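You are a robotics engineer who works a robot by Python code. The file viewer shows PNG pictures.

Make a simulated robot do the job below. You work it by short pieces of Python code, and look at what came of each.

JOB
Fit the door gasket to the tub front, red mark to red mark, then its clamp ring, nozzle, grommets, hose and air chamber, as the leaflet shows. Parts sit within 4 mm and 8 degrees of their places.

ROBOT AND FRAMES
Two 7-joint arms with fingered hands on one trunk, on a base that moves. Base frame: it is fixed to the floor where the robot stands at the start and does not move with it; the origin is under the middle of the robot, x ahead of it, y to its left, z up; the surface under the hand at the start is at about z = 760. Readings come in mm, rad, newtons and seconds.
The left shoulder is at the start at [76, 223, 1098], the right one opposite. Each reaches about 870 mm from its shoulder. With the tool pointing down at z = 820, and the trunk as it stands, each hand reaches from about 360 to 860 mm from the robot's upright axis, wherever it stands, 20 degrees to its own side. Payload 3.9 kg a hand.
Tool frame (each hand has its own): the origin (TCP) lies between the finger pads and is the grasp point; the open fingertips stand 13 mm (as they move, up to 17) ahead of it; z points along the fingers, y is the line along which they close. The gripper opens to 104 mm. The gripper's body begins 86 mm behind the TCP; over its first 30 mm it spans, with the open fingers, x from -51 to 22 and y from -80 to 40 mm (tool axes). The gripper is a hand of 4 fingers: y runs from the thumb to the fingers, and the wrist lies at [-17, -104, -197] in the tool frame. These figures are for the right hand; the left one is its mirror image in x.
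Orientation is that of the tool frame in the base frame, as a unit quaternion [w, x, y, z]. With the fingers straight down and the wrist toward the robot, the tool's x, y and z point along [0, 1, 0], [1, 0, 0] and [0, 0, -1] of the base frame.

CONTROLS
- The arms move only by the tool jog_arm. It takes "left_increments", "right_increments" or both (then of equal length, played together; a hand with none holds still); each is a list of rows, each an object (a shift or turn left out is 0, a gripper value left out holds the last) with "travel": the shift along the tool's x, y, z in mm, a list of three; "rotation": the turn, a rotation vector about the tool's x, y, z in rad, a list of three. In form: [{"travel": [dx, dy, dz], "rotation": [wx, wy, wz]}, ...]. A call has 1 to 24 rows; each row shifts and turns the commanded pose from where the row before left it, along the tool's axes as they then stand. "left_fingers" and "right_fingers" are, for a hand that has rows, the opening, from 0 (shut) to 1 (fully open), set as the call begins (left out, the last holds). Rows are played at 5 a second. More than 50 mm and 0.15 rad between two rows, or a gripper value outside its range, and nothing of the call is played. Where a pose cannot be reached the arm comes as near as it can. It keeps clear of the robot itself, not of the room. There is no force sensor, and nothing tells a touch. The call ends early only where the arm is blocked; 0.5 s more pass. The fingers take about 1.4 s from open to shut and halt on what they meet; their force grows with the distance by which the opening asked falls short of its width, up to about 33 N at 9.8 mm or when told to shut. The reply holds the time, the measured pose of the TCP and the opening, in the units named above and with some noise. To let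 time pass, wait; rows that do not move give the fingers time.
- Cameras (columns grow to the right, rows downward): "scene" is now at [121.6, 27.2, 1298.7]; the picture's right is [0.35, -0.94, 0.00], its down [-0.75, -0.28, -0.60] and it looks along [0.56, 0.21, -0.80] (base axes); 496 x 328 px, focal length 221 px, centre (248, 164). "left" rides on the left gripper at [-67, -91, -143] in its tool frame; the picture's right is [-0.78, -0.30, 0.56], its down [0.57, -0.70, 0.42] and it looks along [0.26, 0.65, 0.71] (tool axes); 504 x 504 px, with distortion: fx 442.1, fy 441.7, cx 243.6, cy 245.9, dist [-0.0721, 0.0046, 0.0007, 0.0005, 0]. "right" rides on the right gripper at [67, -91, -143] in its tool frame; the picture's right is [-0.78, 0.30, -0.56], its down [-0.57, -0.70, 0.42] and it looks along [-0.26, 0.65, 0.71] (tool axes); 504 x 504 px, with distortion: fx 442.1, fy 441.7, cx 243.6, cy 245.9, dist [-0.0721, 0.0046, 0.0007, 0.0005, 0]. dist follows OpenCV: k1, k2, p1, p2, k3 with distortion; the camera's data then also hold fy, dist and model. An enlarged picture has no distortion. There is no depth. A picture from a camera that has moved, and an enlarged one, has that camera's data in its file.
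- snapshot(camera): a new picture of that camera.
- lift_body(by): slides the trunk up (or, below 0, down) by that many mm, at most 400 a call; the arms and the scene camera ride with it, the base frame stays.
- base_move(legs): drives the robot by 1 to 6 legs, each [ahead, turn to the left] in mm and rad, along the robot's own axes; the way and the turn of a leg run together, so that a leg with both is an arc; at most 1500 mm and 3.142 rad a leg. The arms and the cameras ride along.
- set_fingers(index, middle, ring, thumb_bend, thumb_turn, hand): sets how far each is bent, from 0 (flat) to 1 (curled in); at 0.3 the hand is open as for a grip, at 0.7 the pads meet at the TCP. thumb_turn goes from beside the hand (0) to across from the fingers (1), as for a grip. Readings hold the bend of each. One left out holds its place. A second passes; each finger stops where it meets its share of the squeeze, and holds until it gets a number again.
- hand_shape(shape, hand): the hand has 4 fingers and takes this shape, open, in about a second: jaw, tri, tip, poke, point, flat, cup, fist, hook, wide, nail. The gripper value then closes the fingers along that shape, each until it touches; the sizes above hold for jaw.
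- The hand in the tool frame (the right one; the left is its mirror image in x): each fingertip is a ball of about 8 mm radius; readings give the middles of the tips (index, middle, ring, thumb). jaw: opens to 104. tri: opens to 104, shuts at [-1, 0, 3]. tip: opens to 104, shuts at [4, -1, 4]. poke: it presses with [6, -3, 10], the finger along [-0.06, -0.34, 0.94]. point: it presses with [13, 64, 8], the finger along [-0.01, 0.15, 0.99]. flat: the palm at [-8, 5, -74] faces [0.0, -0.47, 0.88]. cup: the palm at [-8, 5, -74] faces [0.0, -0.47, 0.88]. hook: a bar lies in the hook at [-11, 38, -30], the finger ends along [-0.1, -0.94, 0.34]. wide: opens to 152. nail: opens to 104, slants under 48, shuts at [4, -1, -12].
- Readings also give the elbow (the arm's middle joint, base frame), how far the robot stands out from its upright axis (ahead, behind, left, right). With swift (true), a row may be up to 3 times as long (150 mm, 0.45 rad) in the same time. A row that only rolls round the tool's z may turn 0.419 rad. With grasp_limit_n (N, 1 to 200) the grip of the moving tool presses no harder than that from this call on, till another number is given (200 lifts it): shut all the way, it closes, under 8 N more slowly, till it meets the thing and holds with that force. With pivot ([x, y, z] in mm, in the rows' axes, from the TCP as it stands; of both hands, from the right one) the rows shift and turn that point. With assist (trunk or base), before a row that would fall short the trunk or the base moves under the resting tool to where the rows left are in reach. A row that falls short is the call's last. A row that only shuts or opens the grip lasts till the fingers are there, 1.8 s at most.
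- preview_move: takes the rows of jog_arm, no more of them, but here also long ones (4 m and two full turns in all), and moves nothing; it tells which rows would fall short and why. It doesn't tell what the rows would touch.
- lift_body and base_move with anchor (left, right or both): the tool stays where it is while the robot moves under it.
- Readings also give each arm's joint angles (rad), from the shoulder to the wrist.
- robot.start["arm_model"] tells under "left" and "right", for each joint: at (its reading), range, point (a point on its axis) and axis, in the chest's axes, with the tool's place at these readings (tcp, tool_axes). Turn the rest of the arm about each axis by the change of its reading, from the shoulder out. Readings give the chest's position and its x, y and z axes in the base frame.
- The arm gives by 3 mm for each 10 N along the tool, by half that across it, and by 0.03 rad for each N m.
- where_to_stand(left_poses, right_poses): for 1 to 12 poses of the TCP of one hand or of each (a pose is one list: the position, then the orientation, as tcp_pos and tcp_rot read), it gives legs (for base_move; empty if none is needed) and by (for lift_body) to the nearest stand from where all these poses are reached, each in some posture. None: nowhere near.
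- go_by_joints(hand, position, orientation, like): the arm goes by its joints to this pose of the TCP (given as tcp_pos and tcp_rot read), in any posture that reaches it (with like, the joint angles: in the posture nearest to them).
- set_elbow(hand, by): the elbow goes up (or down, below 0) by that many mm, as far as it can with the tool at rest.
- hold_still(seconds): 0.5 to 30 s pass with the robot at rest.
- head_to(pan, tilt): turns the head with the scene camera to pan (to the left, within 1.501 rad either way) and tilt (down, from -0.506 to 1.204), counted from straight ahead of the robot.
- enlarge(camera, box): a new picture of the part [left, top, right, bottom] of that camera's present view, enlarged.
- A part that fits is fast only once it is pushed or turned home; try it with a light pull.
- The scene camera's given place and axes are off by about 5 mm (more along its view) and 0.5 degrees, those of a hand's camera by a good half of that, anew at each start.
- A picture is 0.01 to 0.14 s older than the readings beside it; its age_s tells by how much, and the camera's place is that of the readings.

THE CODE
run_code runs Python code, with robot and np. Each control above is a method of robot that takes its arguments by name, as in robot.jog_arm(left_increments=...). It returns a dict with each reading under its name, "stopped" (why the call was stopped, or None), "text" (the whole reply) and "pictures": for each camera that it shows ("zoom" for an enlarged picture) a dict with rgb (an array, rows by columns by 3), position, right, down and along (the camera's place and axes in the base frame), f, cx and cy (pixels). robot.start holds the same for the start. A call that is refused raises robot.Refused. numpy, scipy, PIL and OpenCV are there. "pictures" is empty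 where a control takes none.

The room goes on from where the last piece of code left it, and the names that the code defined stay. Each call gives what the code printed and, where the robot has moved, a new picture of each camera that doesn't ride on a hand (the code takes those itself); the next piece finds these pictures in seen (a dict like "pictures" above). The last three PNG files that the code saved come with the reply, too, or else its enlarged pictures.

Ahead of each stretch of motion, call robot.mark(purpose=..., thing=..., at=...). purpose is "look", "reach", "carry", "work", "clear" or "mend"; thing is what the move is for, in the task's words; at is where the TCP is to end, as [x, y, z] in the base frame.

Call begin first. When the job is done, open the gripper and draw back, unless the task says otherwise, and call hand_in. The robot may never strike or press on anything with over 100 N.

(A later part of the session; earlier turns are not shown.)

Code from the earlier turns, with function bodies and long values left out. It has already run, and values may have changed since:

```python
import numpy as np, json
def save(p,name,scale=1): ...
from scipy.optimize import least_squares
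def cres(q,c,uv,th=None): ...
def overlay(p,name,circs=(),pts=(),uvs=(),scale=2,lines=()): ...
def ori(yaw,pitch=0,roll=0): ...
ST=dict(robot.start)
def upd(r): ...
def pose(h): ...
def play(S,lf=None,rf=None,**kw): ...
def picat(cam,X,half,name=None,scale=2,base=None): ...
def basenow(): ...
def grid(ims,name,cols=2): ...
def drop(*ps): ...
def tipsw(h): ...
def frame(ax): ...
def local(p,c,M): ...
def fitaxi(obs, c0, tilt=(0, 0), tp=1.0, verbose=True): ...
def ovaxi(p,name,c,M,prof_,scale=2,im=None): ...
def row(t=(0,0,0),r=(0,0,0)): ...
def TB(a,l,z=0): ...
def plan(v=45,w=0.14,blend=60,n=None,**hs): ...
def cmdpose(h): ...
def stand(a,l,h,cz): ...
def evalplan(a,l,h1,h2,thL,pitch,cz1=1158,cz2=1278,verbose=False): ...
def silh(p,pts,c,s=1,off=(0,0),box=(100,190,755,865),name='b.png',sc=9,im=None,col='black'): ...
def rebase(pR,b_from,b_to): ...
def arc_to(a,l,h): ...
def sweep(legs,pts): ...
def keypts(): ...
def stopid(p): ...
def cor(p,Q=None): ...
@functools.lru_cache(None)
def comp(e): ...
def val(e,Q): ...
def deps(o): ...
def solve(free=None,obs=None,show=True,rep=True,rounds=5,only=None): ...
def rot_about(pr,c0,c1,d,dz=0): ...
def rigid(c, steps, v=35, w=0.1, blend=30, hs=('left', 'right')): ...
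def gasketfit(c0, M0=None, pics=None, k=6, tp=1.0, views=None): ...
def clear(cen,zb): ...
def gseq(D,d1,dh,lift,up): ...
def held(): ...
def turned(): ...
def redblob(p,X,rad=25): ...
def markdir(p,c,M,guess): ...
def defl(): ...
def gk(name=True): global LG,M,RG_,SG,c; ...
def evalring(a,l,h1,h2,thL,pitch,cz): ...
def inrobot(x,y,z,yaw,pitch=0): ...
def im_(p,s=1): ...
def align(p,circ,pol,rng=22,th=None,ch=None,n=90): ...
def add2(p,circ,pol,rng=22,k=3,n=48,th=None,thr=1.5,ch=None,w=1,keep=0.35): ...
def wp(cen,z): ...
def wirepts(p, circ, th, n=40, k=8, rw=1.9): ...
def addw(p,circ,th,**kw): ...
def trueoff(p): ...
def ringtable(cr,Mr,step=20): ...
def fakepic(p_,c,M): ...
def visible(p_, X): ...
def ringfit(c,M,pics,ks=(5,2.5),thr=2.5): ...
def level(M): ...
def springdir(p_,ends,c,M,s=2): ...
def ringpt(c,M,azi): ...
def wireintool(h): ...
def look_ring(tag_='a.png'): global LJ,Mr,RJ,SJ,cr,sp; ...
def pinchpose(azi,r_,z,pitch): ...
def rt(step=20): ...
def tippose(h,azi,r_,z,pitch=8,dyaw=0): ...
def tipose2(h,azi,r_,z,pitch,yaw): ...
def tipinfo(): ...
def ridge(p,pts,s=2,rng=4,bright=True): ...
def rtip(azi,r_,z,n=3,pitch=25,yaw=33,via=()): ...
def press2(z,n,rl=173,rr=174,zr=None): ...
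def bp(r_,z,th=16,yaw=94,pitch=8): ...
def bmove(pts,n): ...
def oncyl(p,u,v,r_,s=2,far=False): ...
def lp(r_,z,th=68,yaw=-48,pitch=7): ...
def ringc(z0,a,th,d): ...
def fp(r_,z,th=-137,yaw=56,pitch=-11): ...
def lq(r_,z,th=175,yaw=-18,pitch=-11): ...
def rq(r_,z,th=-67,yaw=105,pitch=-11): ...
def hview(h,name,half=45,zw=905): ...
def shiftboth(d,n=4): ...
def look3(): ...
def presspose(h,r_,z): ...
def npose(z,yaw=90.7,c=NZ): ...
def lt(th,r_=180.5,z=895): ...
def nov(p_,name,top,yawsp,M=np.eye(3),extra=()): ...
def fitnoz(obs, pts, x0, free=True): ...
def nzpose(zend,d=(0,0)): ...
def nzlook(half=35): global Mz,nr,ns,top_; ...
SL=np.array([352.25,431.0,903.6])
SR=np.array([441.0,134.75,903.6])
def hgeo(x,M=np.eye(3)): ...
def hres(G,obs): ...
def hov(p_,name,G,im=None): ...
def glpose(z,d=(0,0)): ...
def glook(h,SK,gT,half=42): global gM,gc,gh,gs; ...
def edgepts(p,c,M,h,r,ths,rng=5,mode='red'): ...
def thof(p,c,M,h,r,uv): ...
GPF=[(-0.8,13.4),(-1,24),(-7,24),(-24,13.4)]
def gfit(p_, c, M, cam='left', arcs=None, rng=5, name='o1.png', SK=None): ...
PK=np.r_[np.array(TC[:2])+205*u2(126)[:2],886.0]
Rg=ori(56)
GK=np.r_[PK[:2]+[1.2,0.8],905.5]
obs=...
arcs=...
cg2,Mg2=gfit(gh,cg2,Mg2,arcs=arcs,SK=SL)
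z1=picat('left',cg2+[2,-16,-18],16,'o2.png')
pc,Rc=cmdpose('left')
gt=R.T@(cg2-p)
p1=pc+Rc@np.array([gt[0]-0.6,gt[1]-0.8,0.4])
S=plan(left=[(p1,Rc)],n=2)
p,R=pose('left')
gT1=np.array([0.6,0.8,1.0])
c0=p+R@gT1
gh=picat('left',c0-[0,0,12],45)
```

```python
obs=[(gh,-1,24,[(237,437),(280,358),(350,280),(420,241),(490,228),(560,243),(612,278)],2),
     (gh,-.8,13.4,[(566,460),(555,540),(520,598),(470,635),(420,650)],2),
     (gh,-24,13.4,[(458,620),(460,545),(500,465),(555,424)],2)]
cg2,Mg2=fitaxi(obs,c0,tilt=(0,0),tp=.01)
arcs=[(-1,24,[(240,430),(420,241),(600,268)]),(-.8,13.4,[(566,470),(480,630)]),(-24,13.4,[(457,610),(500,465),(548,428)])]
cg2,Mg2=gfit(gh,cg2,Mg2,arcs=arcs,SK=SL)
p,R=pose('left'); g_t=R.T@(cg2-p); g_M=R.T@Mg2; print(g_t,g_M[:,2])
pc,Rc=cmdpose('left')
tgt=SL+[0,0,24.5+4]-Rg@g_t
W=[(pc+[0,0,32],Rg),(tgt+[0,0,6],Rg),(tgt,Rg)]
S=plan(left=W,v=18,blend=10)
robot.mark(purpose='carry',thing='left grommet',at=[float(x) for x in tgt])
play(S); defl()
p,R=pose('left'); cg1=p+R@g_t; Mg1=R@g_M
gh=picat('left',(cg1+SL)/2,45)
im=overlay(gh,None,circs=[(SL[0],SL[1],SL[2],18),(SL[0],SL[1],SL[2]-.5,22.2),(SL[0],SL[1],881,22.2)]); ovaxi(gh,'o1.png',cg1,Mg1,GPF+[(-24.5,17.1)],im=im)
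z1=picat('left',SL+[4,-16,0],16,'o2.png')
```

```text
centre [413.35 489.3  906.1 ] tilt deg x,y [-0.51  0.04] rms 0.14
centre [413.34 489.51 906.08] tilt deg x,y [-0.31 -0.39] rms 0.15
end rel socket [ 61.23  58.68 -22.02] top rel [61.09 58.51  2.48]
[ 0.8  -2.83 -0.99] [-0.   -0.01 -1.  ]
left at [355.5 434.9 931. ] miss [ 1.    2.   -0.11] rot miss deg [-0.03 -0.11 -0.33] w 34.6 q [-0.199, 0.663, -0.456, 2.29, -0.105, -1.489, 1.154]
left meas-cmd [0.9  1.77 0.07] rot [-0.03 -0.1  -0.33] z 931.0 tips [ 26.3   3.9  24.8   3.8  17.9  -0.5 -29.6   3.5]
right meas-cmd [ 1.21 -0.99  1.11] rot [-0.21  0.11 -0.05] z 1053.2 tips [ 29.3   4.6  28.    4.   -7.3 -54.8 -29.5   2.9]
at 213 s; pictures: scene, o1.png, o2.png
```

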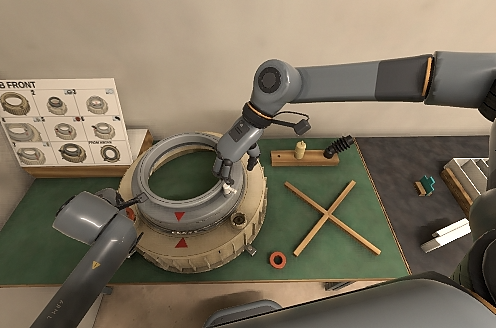

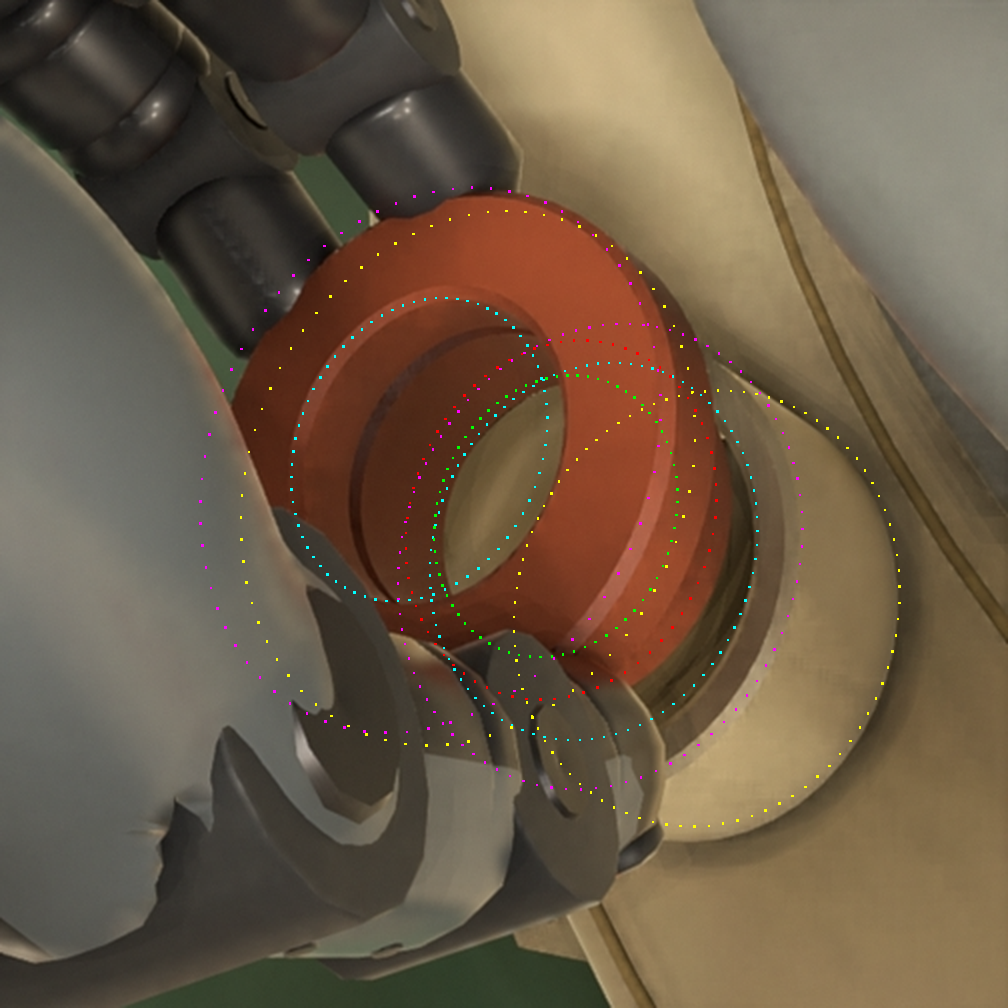

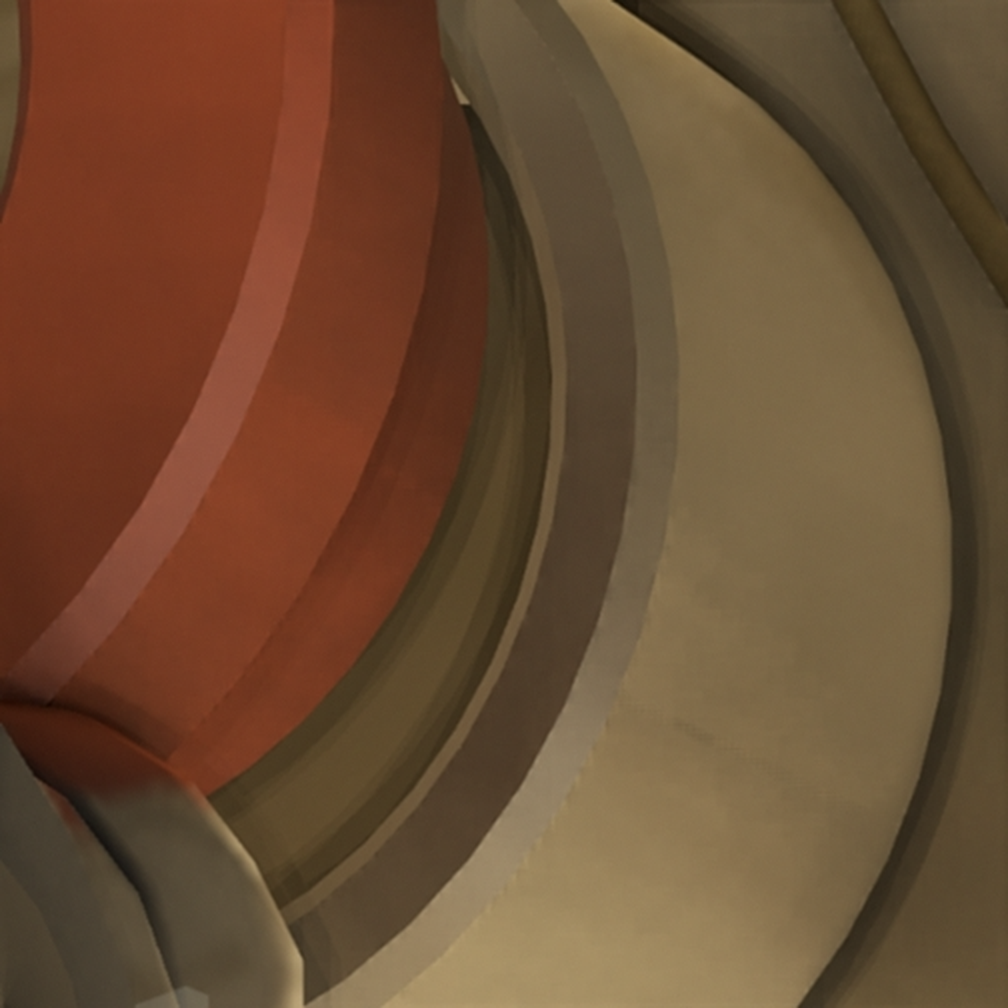

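```python
arcs=[(-1,24,[(460,196),(560,210),(600,235)]),(-7,24,[(640,260),(690,330),(712,390)]),(-.8,13.4,[(566,410),(550,500),(465,590)]),(-24,13.4,[(449,585),(470,465),(550,388)])]
obs=[(gh,h,r,uv,2) for h,r,uv in arcs]
cg2,Mg2=fitaxi(obs,cg1,tilt=(0,0),tp=.02)
def edgeobs(p_,c,M,arcs,rng=4,mode='red'):
    E=[]
    for h,r,uv in arcs:
        th=np.unwrap(np.radians(thof(p_,c,M,h,r,uv))); ths=np.degrees(np.linspace(th[0],th[-1],max(4,int(abs(np.degrees(th[-1]-th[0]))/5))))
        E.append((p_,h,r,edgepts(p_,c,M,h,r,ths,rng,mode),1))
    return E
E=edgeobs(gh,cg2,Mg2,arcs)
cg2,Mg2=fitaxi(E,cg2,tilt=(0,0),tp=30)
zs=[(z1,-24.5,17.1,[(470,110),(486,220),(484,370),(450,495),(400,590),(320,705),(225,785)],2)]
cg3,Mg3=fitaxi(E+zs,cg2,tilt=(0,0),tp=30)
print('end',cg3-24.5*Mg3[:,2])
so=[(z1,0,18,[(480,135),(525,220),(547,320),(551,420),(535,550),(497,650),(440,750),(370,830),(290,905)],2),
    (z1,-.5,22.2,[(560,20),(620,115),(660,230),(678,340),(677,460),(655,600),(612,715),(545,835),(470,930),(400,995)],2)]
def fitsock(so,c0,zp=1.0):
    f=lambda x: np.r_[np.concatenate([cres(local(p,x[:3],np.eye(3)),(0,0,h,r),np.array(u,float)/s)[0] for p,h,r,u,s in so])/0.15,(x[2]-c0[2])/zp]
    s=least_squares(f,c0); print('socket',s.x,'rms',(np.sqrt((s.fun[:-1]**2).mean())*.15).round(2)); return s.x
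s1=fitsock(so,SL,0.01); s2=fitsock(so[:1],SL,0.01); s3=fitsock(so,SL,10)
im=overlay(gh,None,uvs=[e[3] for e in E],circs=[(s1[0],s1[1],s1[2],18),(s1[0],s1[1],s1[2]-.5,22.2)]); ovaxi(gh,'o1.png',cg3,Mg3,GPF+[(-24.5,17.1)],im=im)
im=overlay(z1,None,circs=[(s1[0],s1[1],s1[2],18),(s1[0],s1[1],s1[2]-.5,22.2)]); ovaxi(z1,'o2.png',cg3,Mg3,GPF+[(-24.5,17.1)],im=im)
p,R=pose('left'); print(R.T@(cg3-p), cor(gh)['position'])
```

```text
centre [353.56 431.92 930.96] tilt deg x,y [ 0.66 -0.35] rms 0.19
centre [353.66 431.81 931.46] tilt deg x,y [ 1.07 -0.57] rms 0.16
centre [353.58 431.15 932.36] tilt deg x,y [ 0.85 -0.44] rms 0.18
end [353.22 431.34 907.87]
socket [350.97 430.59 903.6 ] rms 0.1
socket [350.98 430.68 903.6 ] rms 0.1
socket [350.97 430.22 904.29] rms 0.1
[-0.53 -4.17 -1.37] [ 359.14  316.84 1075.6 ]
at 213 s; pictures: o1.png, o2.png
```

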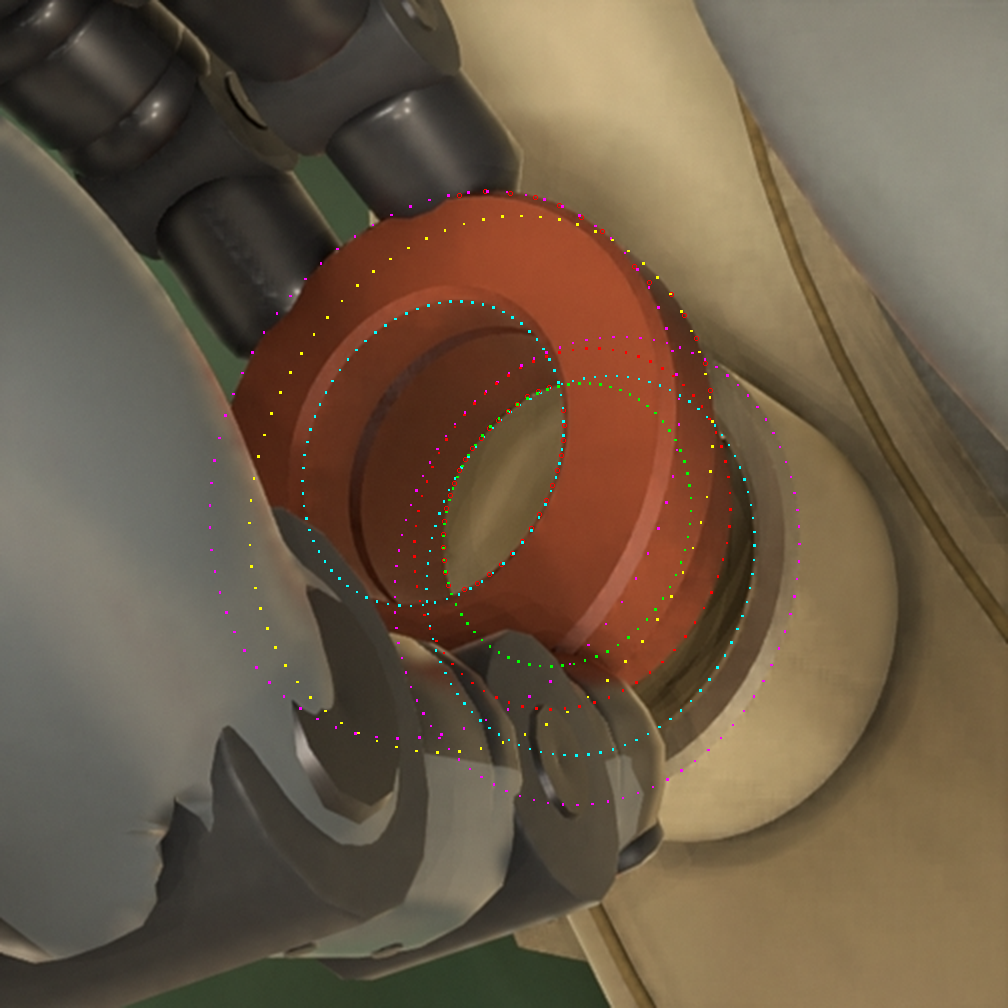

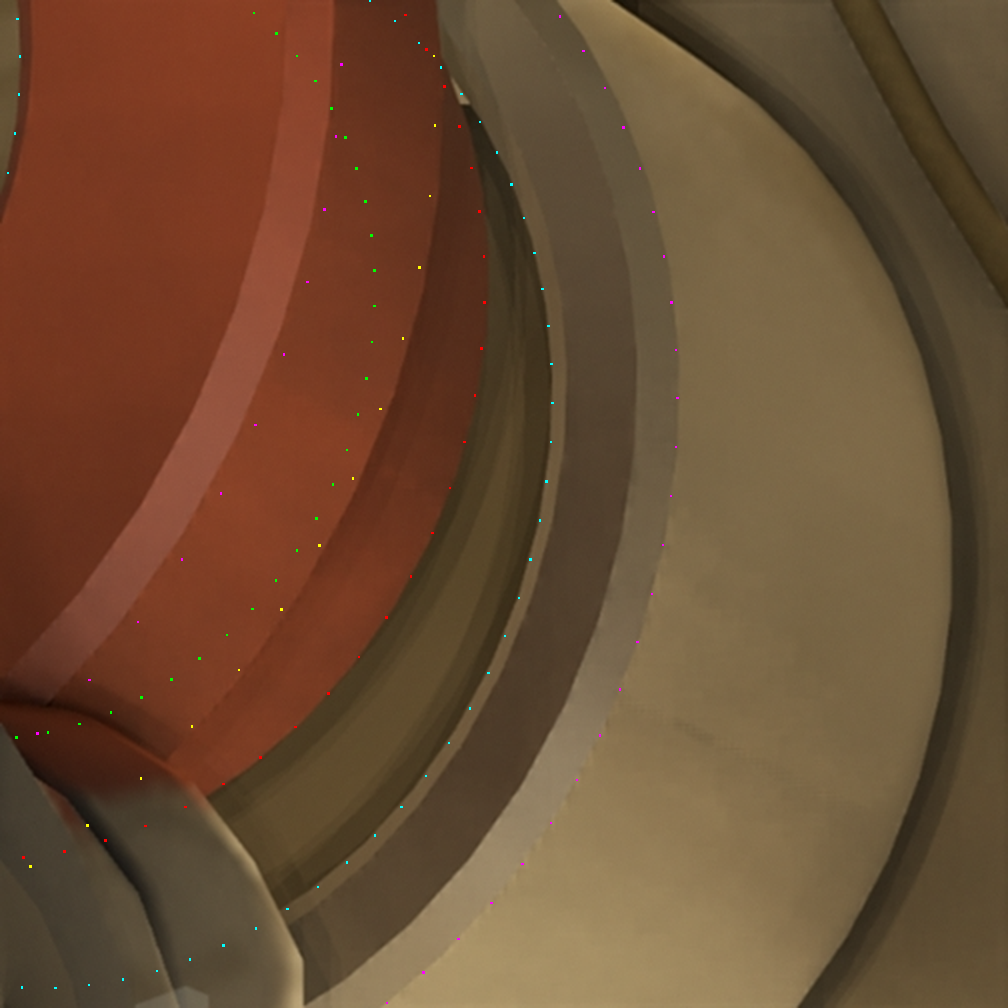

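```python
p,R=pose('left'); g_t=R.T@(cg3-p); g_M=R.T@Mg3
pc,Rc=cmdpose('left')
S=plan(left=[(pc+[-2.2,-0.9,-1.0],Rc),(pc+[-2.2,-0.9,-4.0],Rc)],n=3,blend=1)
play(S); defl()
p,R=pose('left'); cg1=p+R@g_t; Mg1=R@g_M
gh=picat('left',(cg1+SL)/2,45)
im=overlay(gh,None,circs=[(s1[0],s1[1],s1[2],18),(s1[0],s1[1],s1[2]-.5,22.2)]); ovaxi(gh,'o1.png',cg1,Mg1,GPF+[(-24.5,17.1)],im=im)
z1=picat('left',SL+[4,-16,0],16,'o2.png')
```

```text
left at [350.6 431.9 926.5] miss [-1.8  -0.33 -0.43] rot miss deg [ 0.08 -0.14 -0.19] w 34.6 q [-0.213, 0.663, -0.461, 2.288, -0.117, -1.477, 1.159]
left meas-cmd [-1.63 -0.32 -0.48] rot [ 0.08 -0.14 -0.19] z 926.5 tips [ 26.3   3.9  24.8   3.8  17.9  -0.5 -30.4   3.9]
right meas-cmd [ 1.11 -1.19  1.21] rot [-0.21  0.11 -0.05] z 1053.3 tips [ 29.3   4.6  28.    4.   -7.3 -54.8 -29.5   2.9]
at 214 s; pictures: scene, o1.png, o2.png
```

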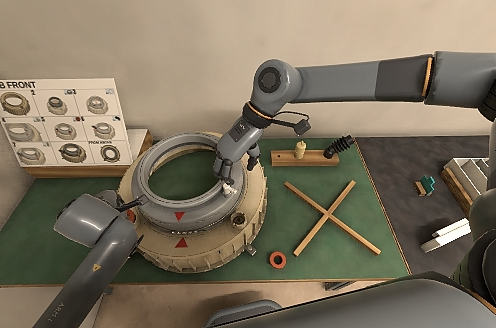

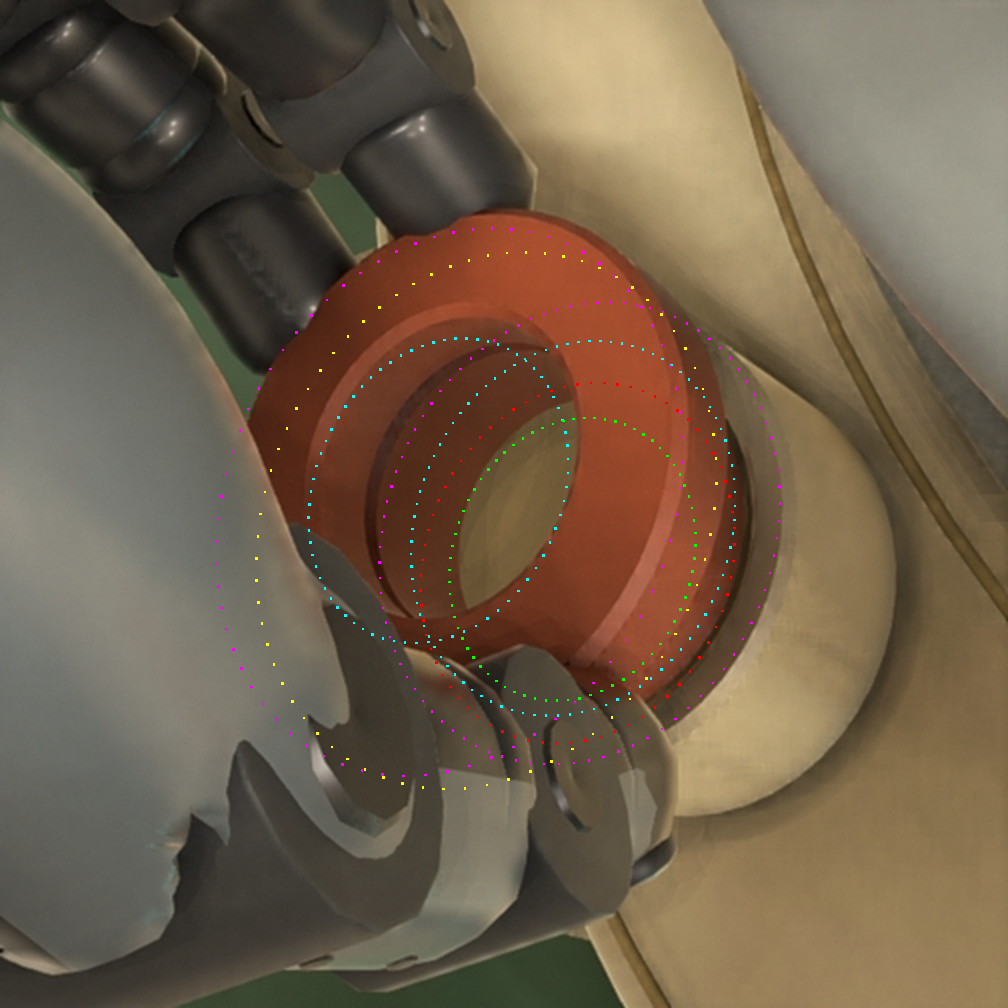

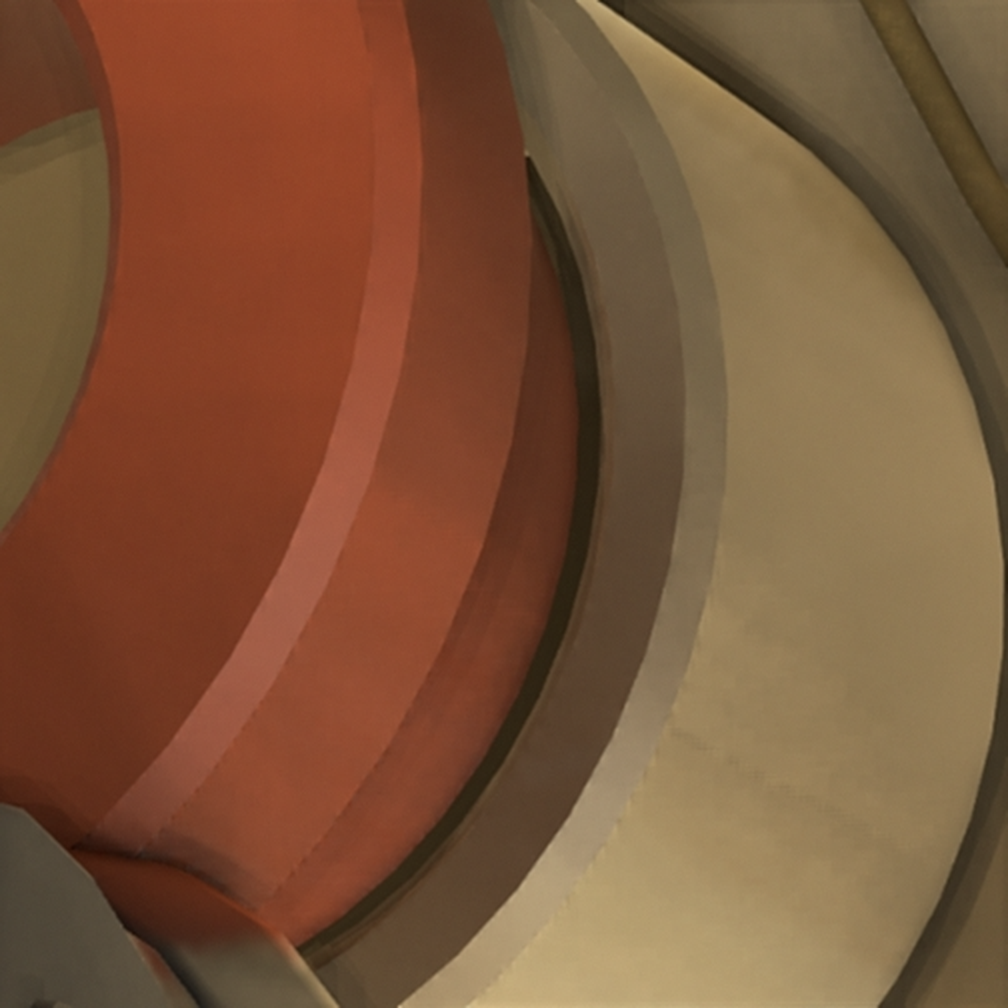

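```python
pc,Rc=cmdpose('left'); print(pc)
S=plan(left=[(pc+[0.1,0.1,-6.0],Rc)],n=3,blend=1)
play(S); defl()
gh=picat('left',SL+[0,0,10],45,'o1.png')
```

```text
[352.23 432.22 926.98]
left at [351.9 431.9 920.9] miss [-0.43 -0.42 -0.08] rot miss deg [-0.03 -0.11 -0.19] w 34.6 q [-0.215, 0.661, -0.466, 2.274, -0.122, -1.461, 1.162]
left meas-cmd [-0.37 -0.32 -0.09] rot [-0.03 -0.11 -0.18] z 920.9 tips [ 26.3   3.9  24.8   3.8  17.9  -0.5 -30.4   3.9]
right meas-cmd [ 1.11 -0.99  1.11] rot [-0.21  0.11 -0.05] z 1053.2 tips [ 29.3   4.6  28.    4.   -7.3 -54.8 -29.5   2.9]
at 215 s; pictures: scene, o1.png
```

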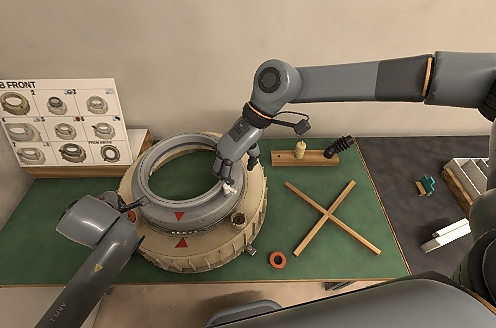

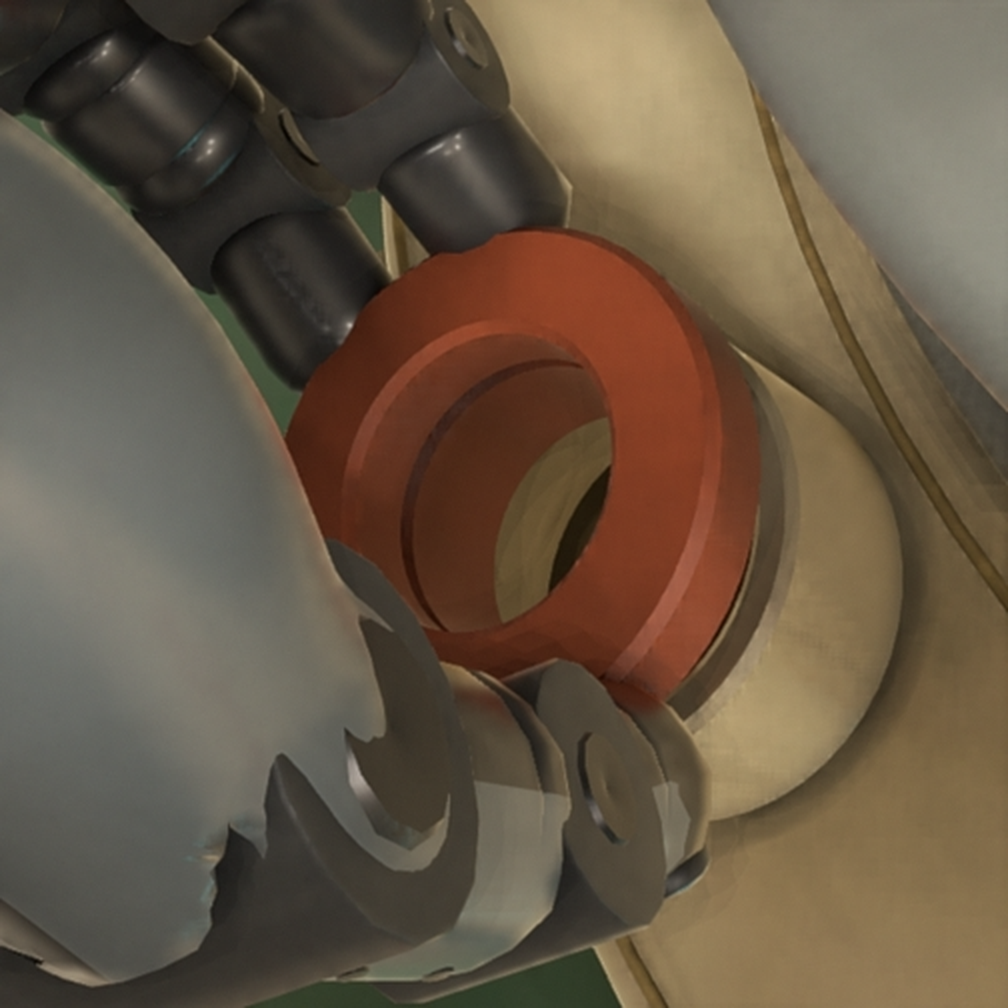

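```python
pc,Rc=cmdpose('left'); 
robot.mark(purpose='work',thing='left grommet',at=[float(pc[0]),float(pc[1]),910.0])
S=plan(left=[(pc+[0,0,-20.0],Rc)],n=7,blend=1)
play(S); defl()
gh=picat('left',SL+[0,0,5],45,'o1.png')
```

```text
left at [352.9 432.8 911.2] miss [ 0.63  0.58 10.21] rot miss deg [ 0.52 -0.64 -0.29] w 36.0 q [-0.222, 0.667, -0.482, 2.241, -0.141, -1.417, 1.187]
left meas-cmd [ 0.82  0.18 10.51] rot [ 0.52 -0.63 -0.29] z 911.2 tips [ 24.9   4.6  24.4   3.1  17.9  -0.5 -31.1   2.7]
right meas-cmd [ 0.31 -2.19  1.31] rot [-0.17  0.01 -0.05] z 1053.4 tips [ 29.3   4.6  28.    4.   -7.3 -54.8 -29.5   2.9]
at 216 s; pictures: scene, o1.png
```

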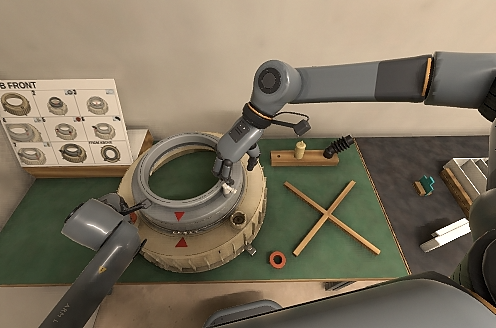

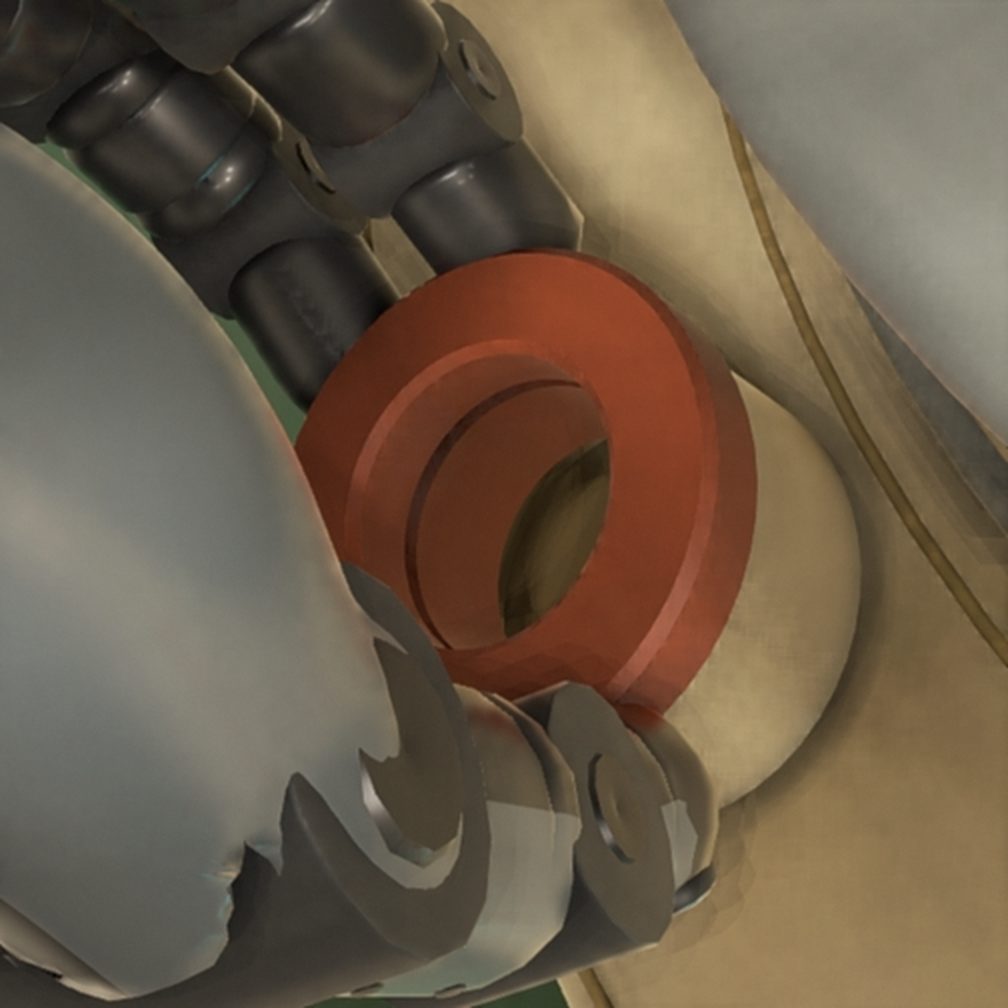

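```python
def seat(gh,c0,arcs,foot,rfoot=22.9):
    obs=[(gh,h,r,uv,2) for h,r,uv in arcs]
    c,M=fitaxi(obs,c0,tilt=(0,0),tp=.02,verbose=False); E=edgeobs(gh,c,M,arcs); c,M=fitaxi(E,c,tilt=(0,0),tp=30)
    f=lambda x: cres(local(gh,np.r_[c[:2],0],np.eye(3)),(0,0,x[0],rfoot),np.array(foot,float)/2)[0]
    s=least_squares(f,[881.]); print('top above foot',c[2]-s.x[0],'rms',np.sqrt((s.fun**2).mean()).round(2)); return c,M
arcs=[(-1,24,[(302,425),(400,298),(530,249),(610,265)]),(-7,24,[(725,370),(757,500),(680,695)]),(-.8,13.4,[(610,460),(590,560),(520,630)]),(-24,13.4,[(502,625),(520,520),(598,444)])]
cS,MS=seat(gh,SL+[0,0,8],arcs,[(830,455),(855,520),(860,590),(845,670),(800,745),(740,795)])
pc,Rc=cmdpose('left'); 
robot.mark(purpose='work',thing='left grommet',at=[float(pc[0]),float(pc[1]),913.0])
S=plan(left=[(np.r_[pc[:2],916.5],Rc)],n=5,blend=1)
play(S); defl()
gh2=picat('left',SL+[0,0,5],45,'o2.png')
```

```text
centre [351.29 429.43 914.11] tilt deg x,y [ 0.06 -0.35] rms 0.13
top above foot 30.346484864152217 rms 0.23
left at [352.1 433.6 917.3] miss [0.02 0.98 0.8 ] rot miss deg [ 0.    0.01 -0.3 ] w 34.8 q [-0.216, 0.667, -0.469, 2.262, -0.122, -1.447, 1.171]
left meas-cmd [-0.36  1.13  0.43] rot [ 0.    0.01 -0.3 ] z 917.3 tips [ 24.9   4.6  24.4   3.1  17.9  -0.5 -30.9   3.4]
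right meas-cmd [ 2.11 -0.19  0.41] rot [-0.21  0.11 -0.05] z 1052.5 tips [ 29.3   4.6  28.    4.   -7.3 -54.8 -29.5   2.9]
at 218 s; pictures: scene, o2.png
```

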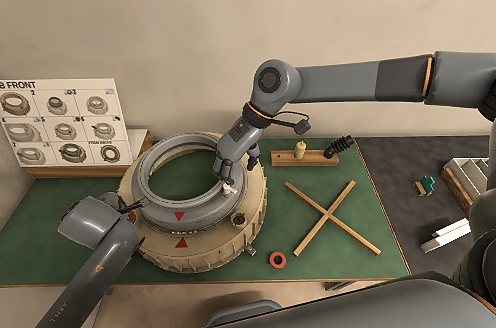

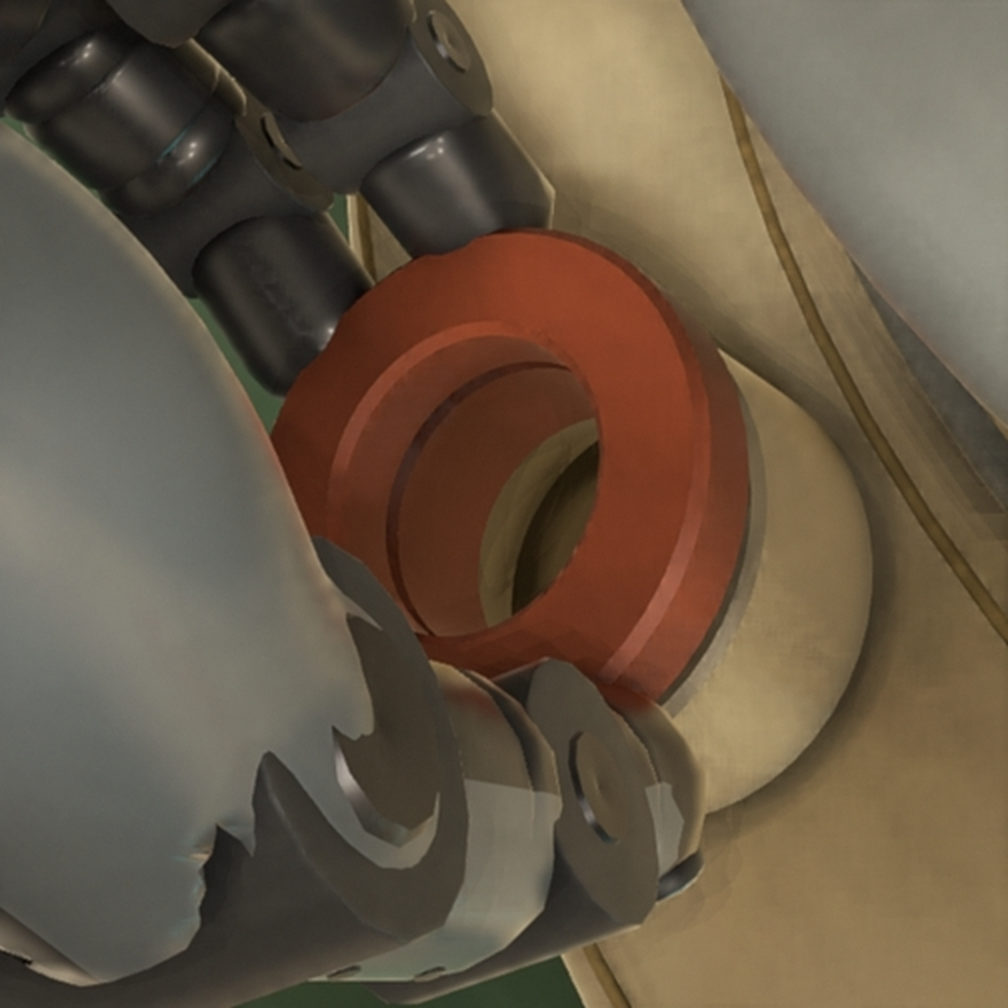

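```python
arcs=[(-1,24,[(275,430),(375,285),(520,229),(600,247)]),(-7,24,[(715,350),(748,490),(670,690)]),(-.8,13.4,[(599,450),(580,545),(510,618)]),(-24,13.4,[(484,610),(500,500),(585,423)])]
c2,M2=seat(gh2,SL+[0,0,13],arcs,[(830,425),(860,485),(872,560),(858,650),(815,735),(750,792)])
z1=picat('left',SL+[4,-20,-4],16,'o1.png')
im=overlay(z1,None,circs=[(c2[0],c2[1],903.6,18),(c2[0],c2[1],903.1,22.2),(c2[0],c2[1],881,22.9)]); ovaxi(z1,'o2.png',c2,M2,GPF,im=im)
gs=picat('scene',SR+[0,0,-5],35,'o3.png')
```

```text
centre [352.08 429.32 917.15] tilt deg x,y [ 1.01 -0.92] rms 0.22
top above foot 35.261006766542096 rms 0.12
at 218 s; pictures: o1.png, o2.png, o3.png
```

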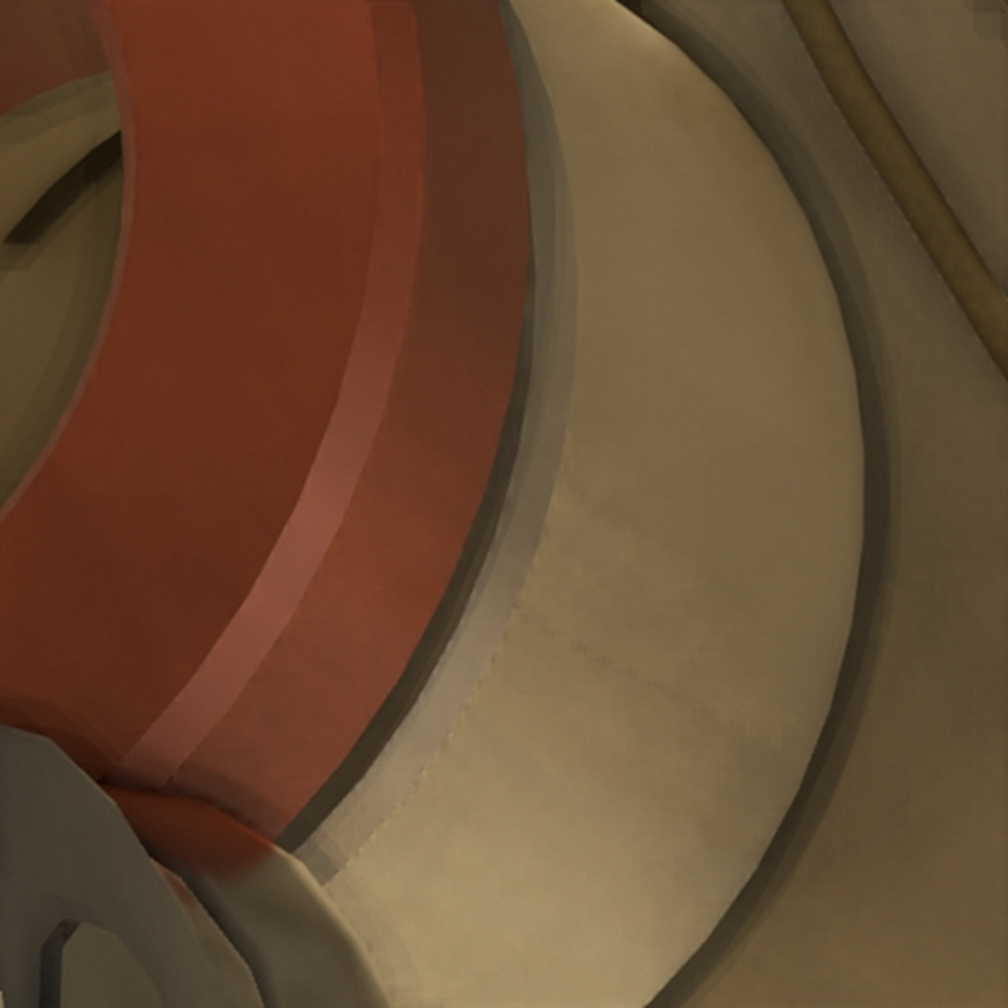

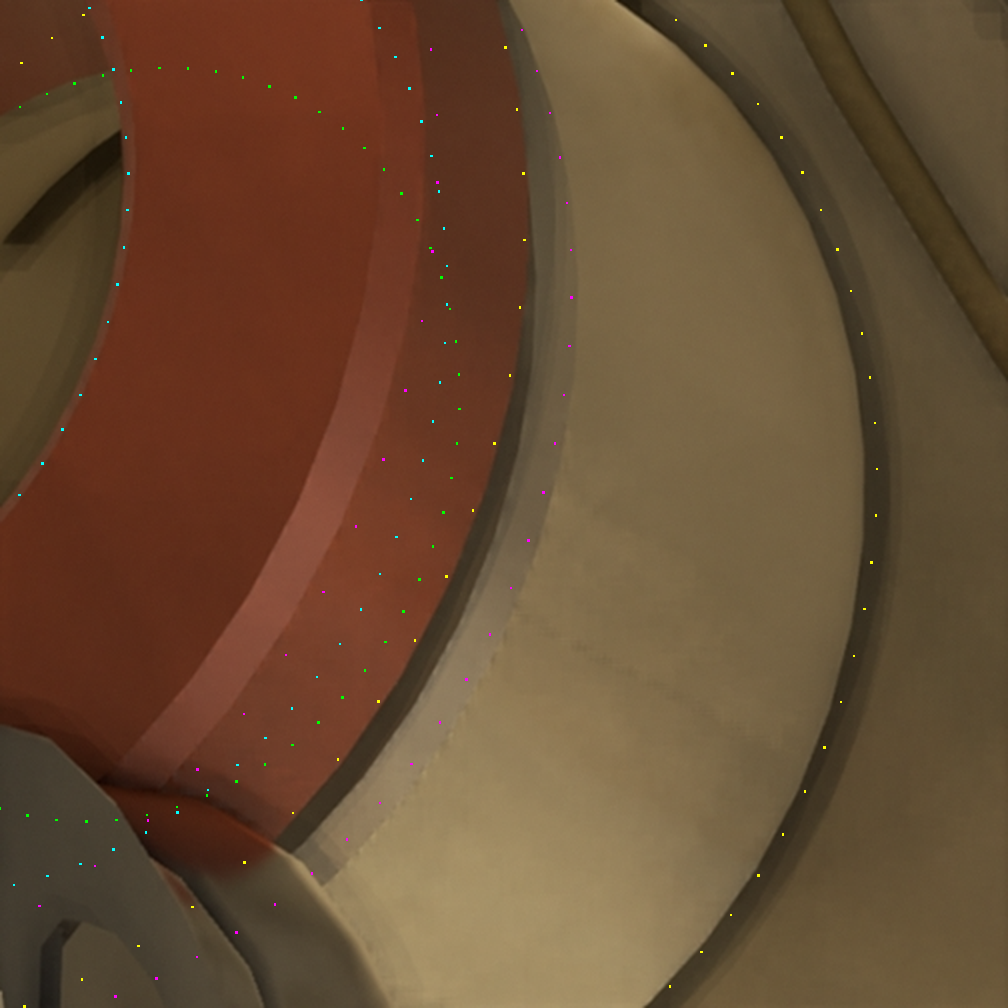

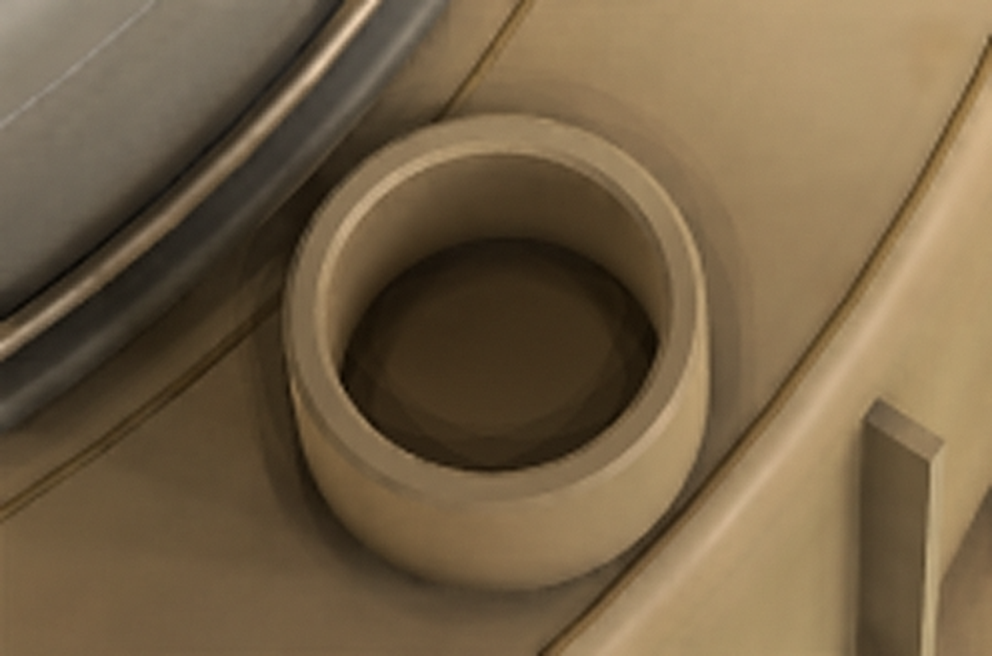

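```python
def gseat(h,g_t,g_M,TH,SK,name=None,rfoot=22.9,zf=881.9):
    p,R=pose(h); c=p+R@g_t; M=R@g_M; pp=picat(h,SK+[0,0,5],45)
    for rng in (16,7,3):
        E=[(pp,hh,r,edgepts(pp,c,M,hh,r,ths,rng),1) for hh,r,ths in TH[0]]
        c,M=fitaxi(E,c,tilt=(0,0),tp=30 if rng<10 else .02,verbose=False)
    z=zf
    for rng in (12,4):
        e=edgepts(pp,np.r_[c[:2],0],np.eye(3),z,rfoot,TH[1],rng,'gray')
        s=least_squares(lambda x: cres(local(pp,np.r_[c[:2],0],np.eye(3)),(0,0,x[0],rfoot),e)[0],[z],loss='soft_l1',f_scale=.3); z=s.x[0]
    print('top',c,'tilt',np.degrees(M[:2,2]),'above foot %.2f'%(c[2]-z),'rms %.2f'%np.sqrt((s.fun**2).mean()),'in tool',R.T@(c-p),'F %.0f'%((p[2]-cmdpose(h)[0][2])/.3))
    if name: overlay(pp,name,uvs=[x[3] for x in E]+[e])
    return c,M,pp
def thl(p_,c,M,h,r,uv):
    th=np.unwrap(np.radians(thof(p_,c,M,h,r,uv))); return np.degrees(np.linspace(th[0],th[-1],max(4,int(abs(np.degrees(th[-1]-th[0]))/5))))
p,R=pose('left'); g_t=R.T@(c2-p); g_M=R.T@M2
arcs=[(-1,24,[(500,230),(600,247)]),(-1,24,[(275,430),(292,395)]),(-7,24,[(680,295),(715,350),(748,490),(680,675)]),(-.8,13.4,[(599,460),(580,545),(520,612)]),(-24,13.4,[(484,600),(500,500),(575,426)])]
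THL=([(h,r,thl(gh2,c2,M2,h,r,uv)) for h,r,uv in arcs],thl(gh2,np.r_[c2[:2],0],np.eye(3),881.9,22.9,[(845,445),(872,560),(750,792)]))
gseat('left',g_t,g_M,THL,SL,'o1.png')
pc,Rc=cmdpose('left')
robot.mark(purpose='work',thing='left grommet',at=[float(pc[0]),float(pc[1]),910.0])
for z,nm in((908,None),(903,'o2.png'),(897.5,'o3.png')):
    play(plan(left=[(np.r_[pc[:2],z],Rc)],n=3,blend=1)); print(ST['left_fingertips'])
    c,M,pp=gseat('left',g_t,g_M,THL,SL,nm); p,R=pose('left'); g_t=R.T@(c-p)
```

```text
top [352.04 429.06 917.52] tilt [ 0.9 -0.9] above foot 35.28 rms 0.24 in tool [-2.5  -3.78 -0.22] F 1
left at [353.6 433.7 912.1] miss [1.14 1.23 4.1 ] rot miss deg [ 0.26 -0.31 -0.19] w 35.3 q [-0.218, 0.661, -0.478, 2.244, -0.138, -1.428, 1.18]
[[-9.3, 24.9, 4.6], [11.4, 24.4, 3.1], [31.2, 17.9, -0.5], [0.3, -30.9, 3.4]]
top [350.63 428.76 913.37] tilt [-0.19 -0.38] above foot 30.95 rms 0.20 in tool [-0.32 -5.75 -1.31] F 14
left at [354.2 433.1 910.5] miss [1.74 0.63 7.5 ] rot miss deg [ 0.48 -0.38 -0.08] w 35.9 q [-0.222, 0.66, -0.478, 2.241, -0.145, -1.421, 1.182]
[[-9.3, 24.9, 4.6], [11.4, 24.4, 3.1], [31.2, 17.9, -0.5], [1.2, -31.6, 3.2]]
top [351.33 429.73 913.96] tilt [-0.19 -0.58] above foot 30.84 rms 0.22 in tool [ 0.49 -4.36 -3.5 ] F 26
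left at [353.  433.3 911.5] miss [ 0.54  0.83 14.  ] rot miss deg [ 0.63 -0.67 -0.19] w 36.0 q [-0.222, 0.658, -0.478, 2.236, -0.147, -1.415, 1.183]
[[-9.3, 24.9, 4.6], [11.4, 24.4, 3.1], [31.2, 17.9, -0.5], [1.2, -31.6, 3.2]]
top [350.29 429.46 913.22] tilt [-0.29 -0.42] above foot 30.82 rms 0.22 in tool [ 0.08 -4.67 -1.8 ] F 46
at 220 s; pictures: scene, o1.png, o2.png, o3.png
```

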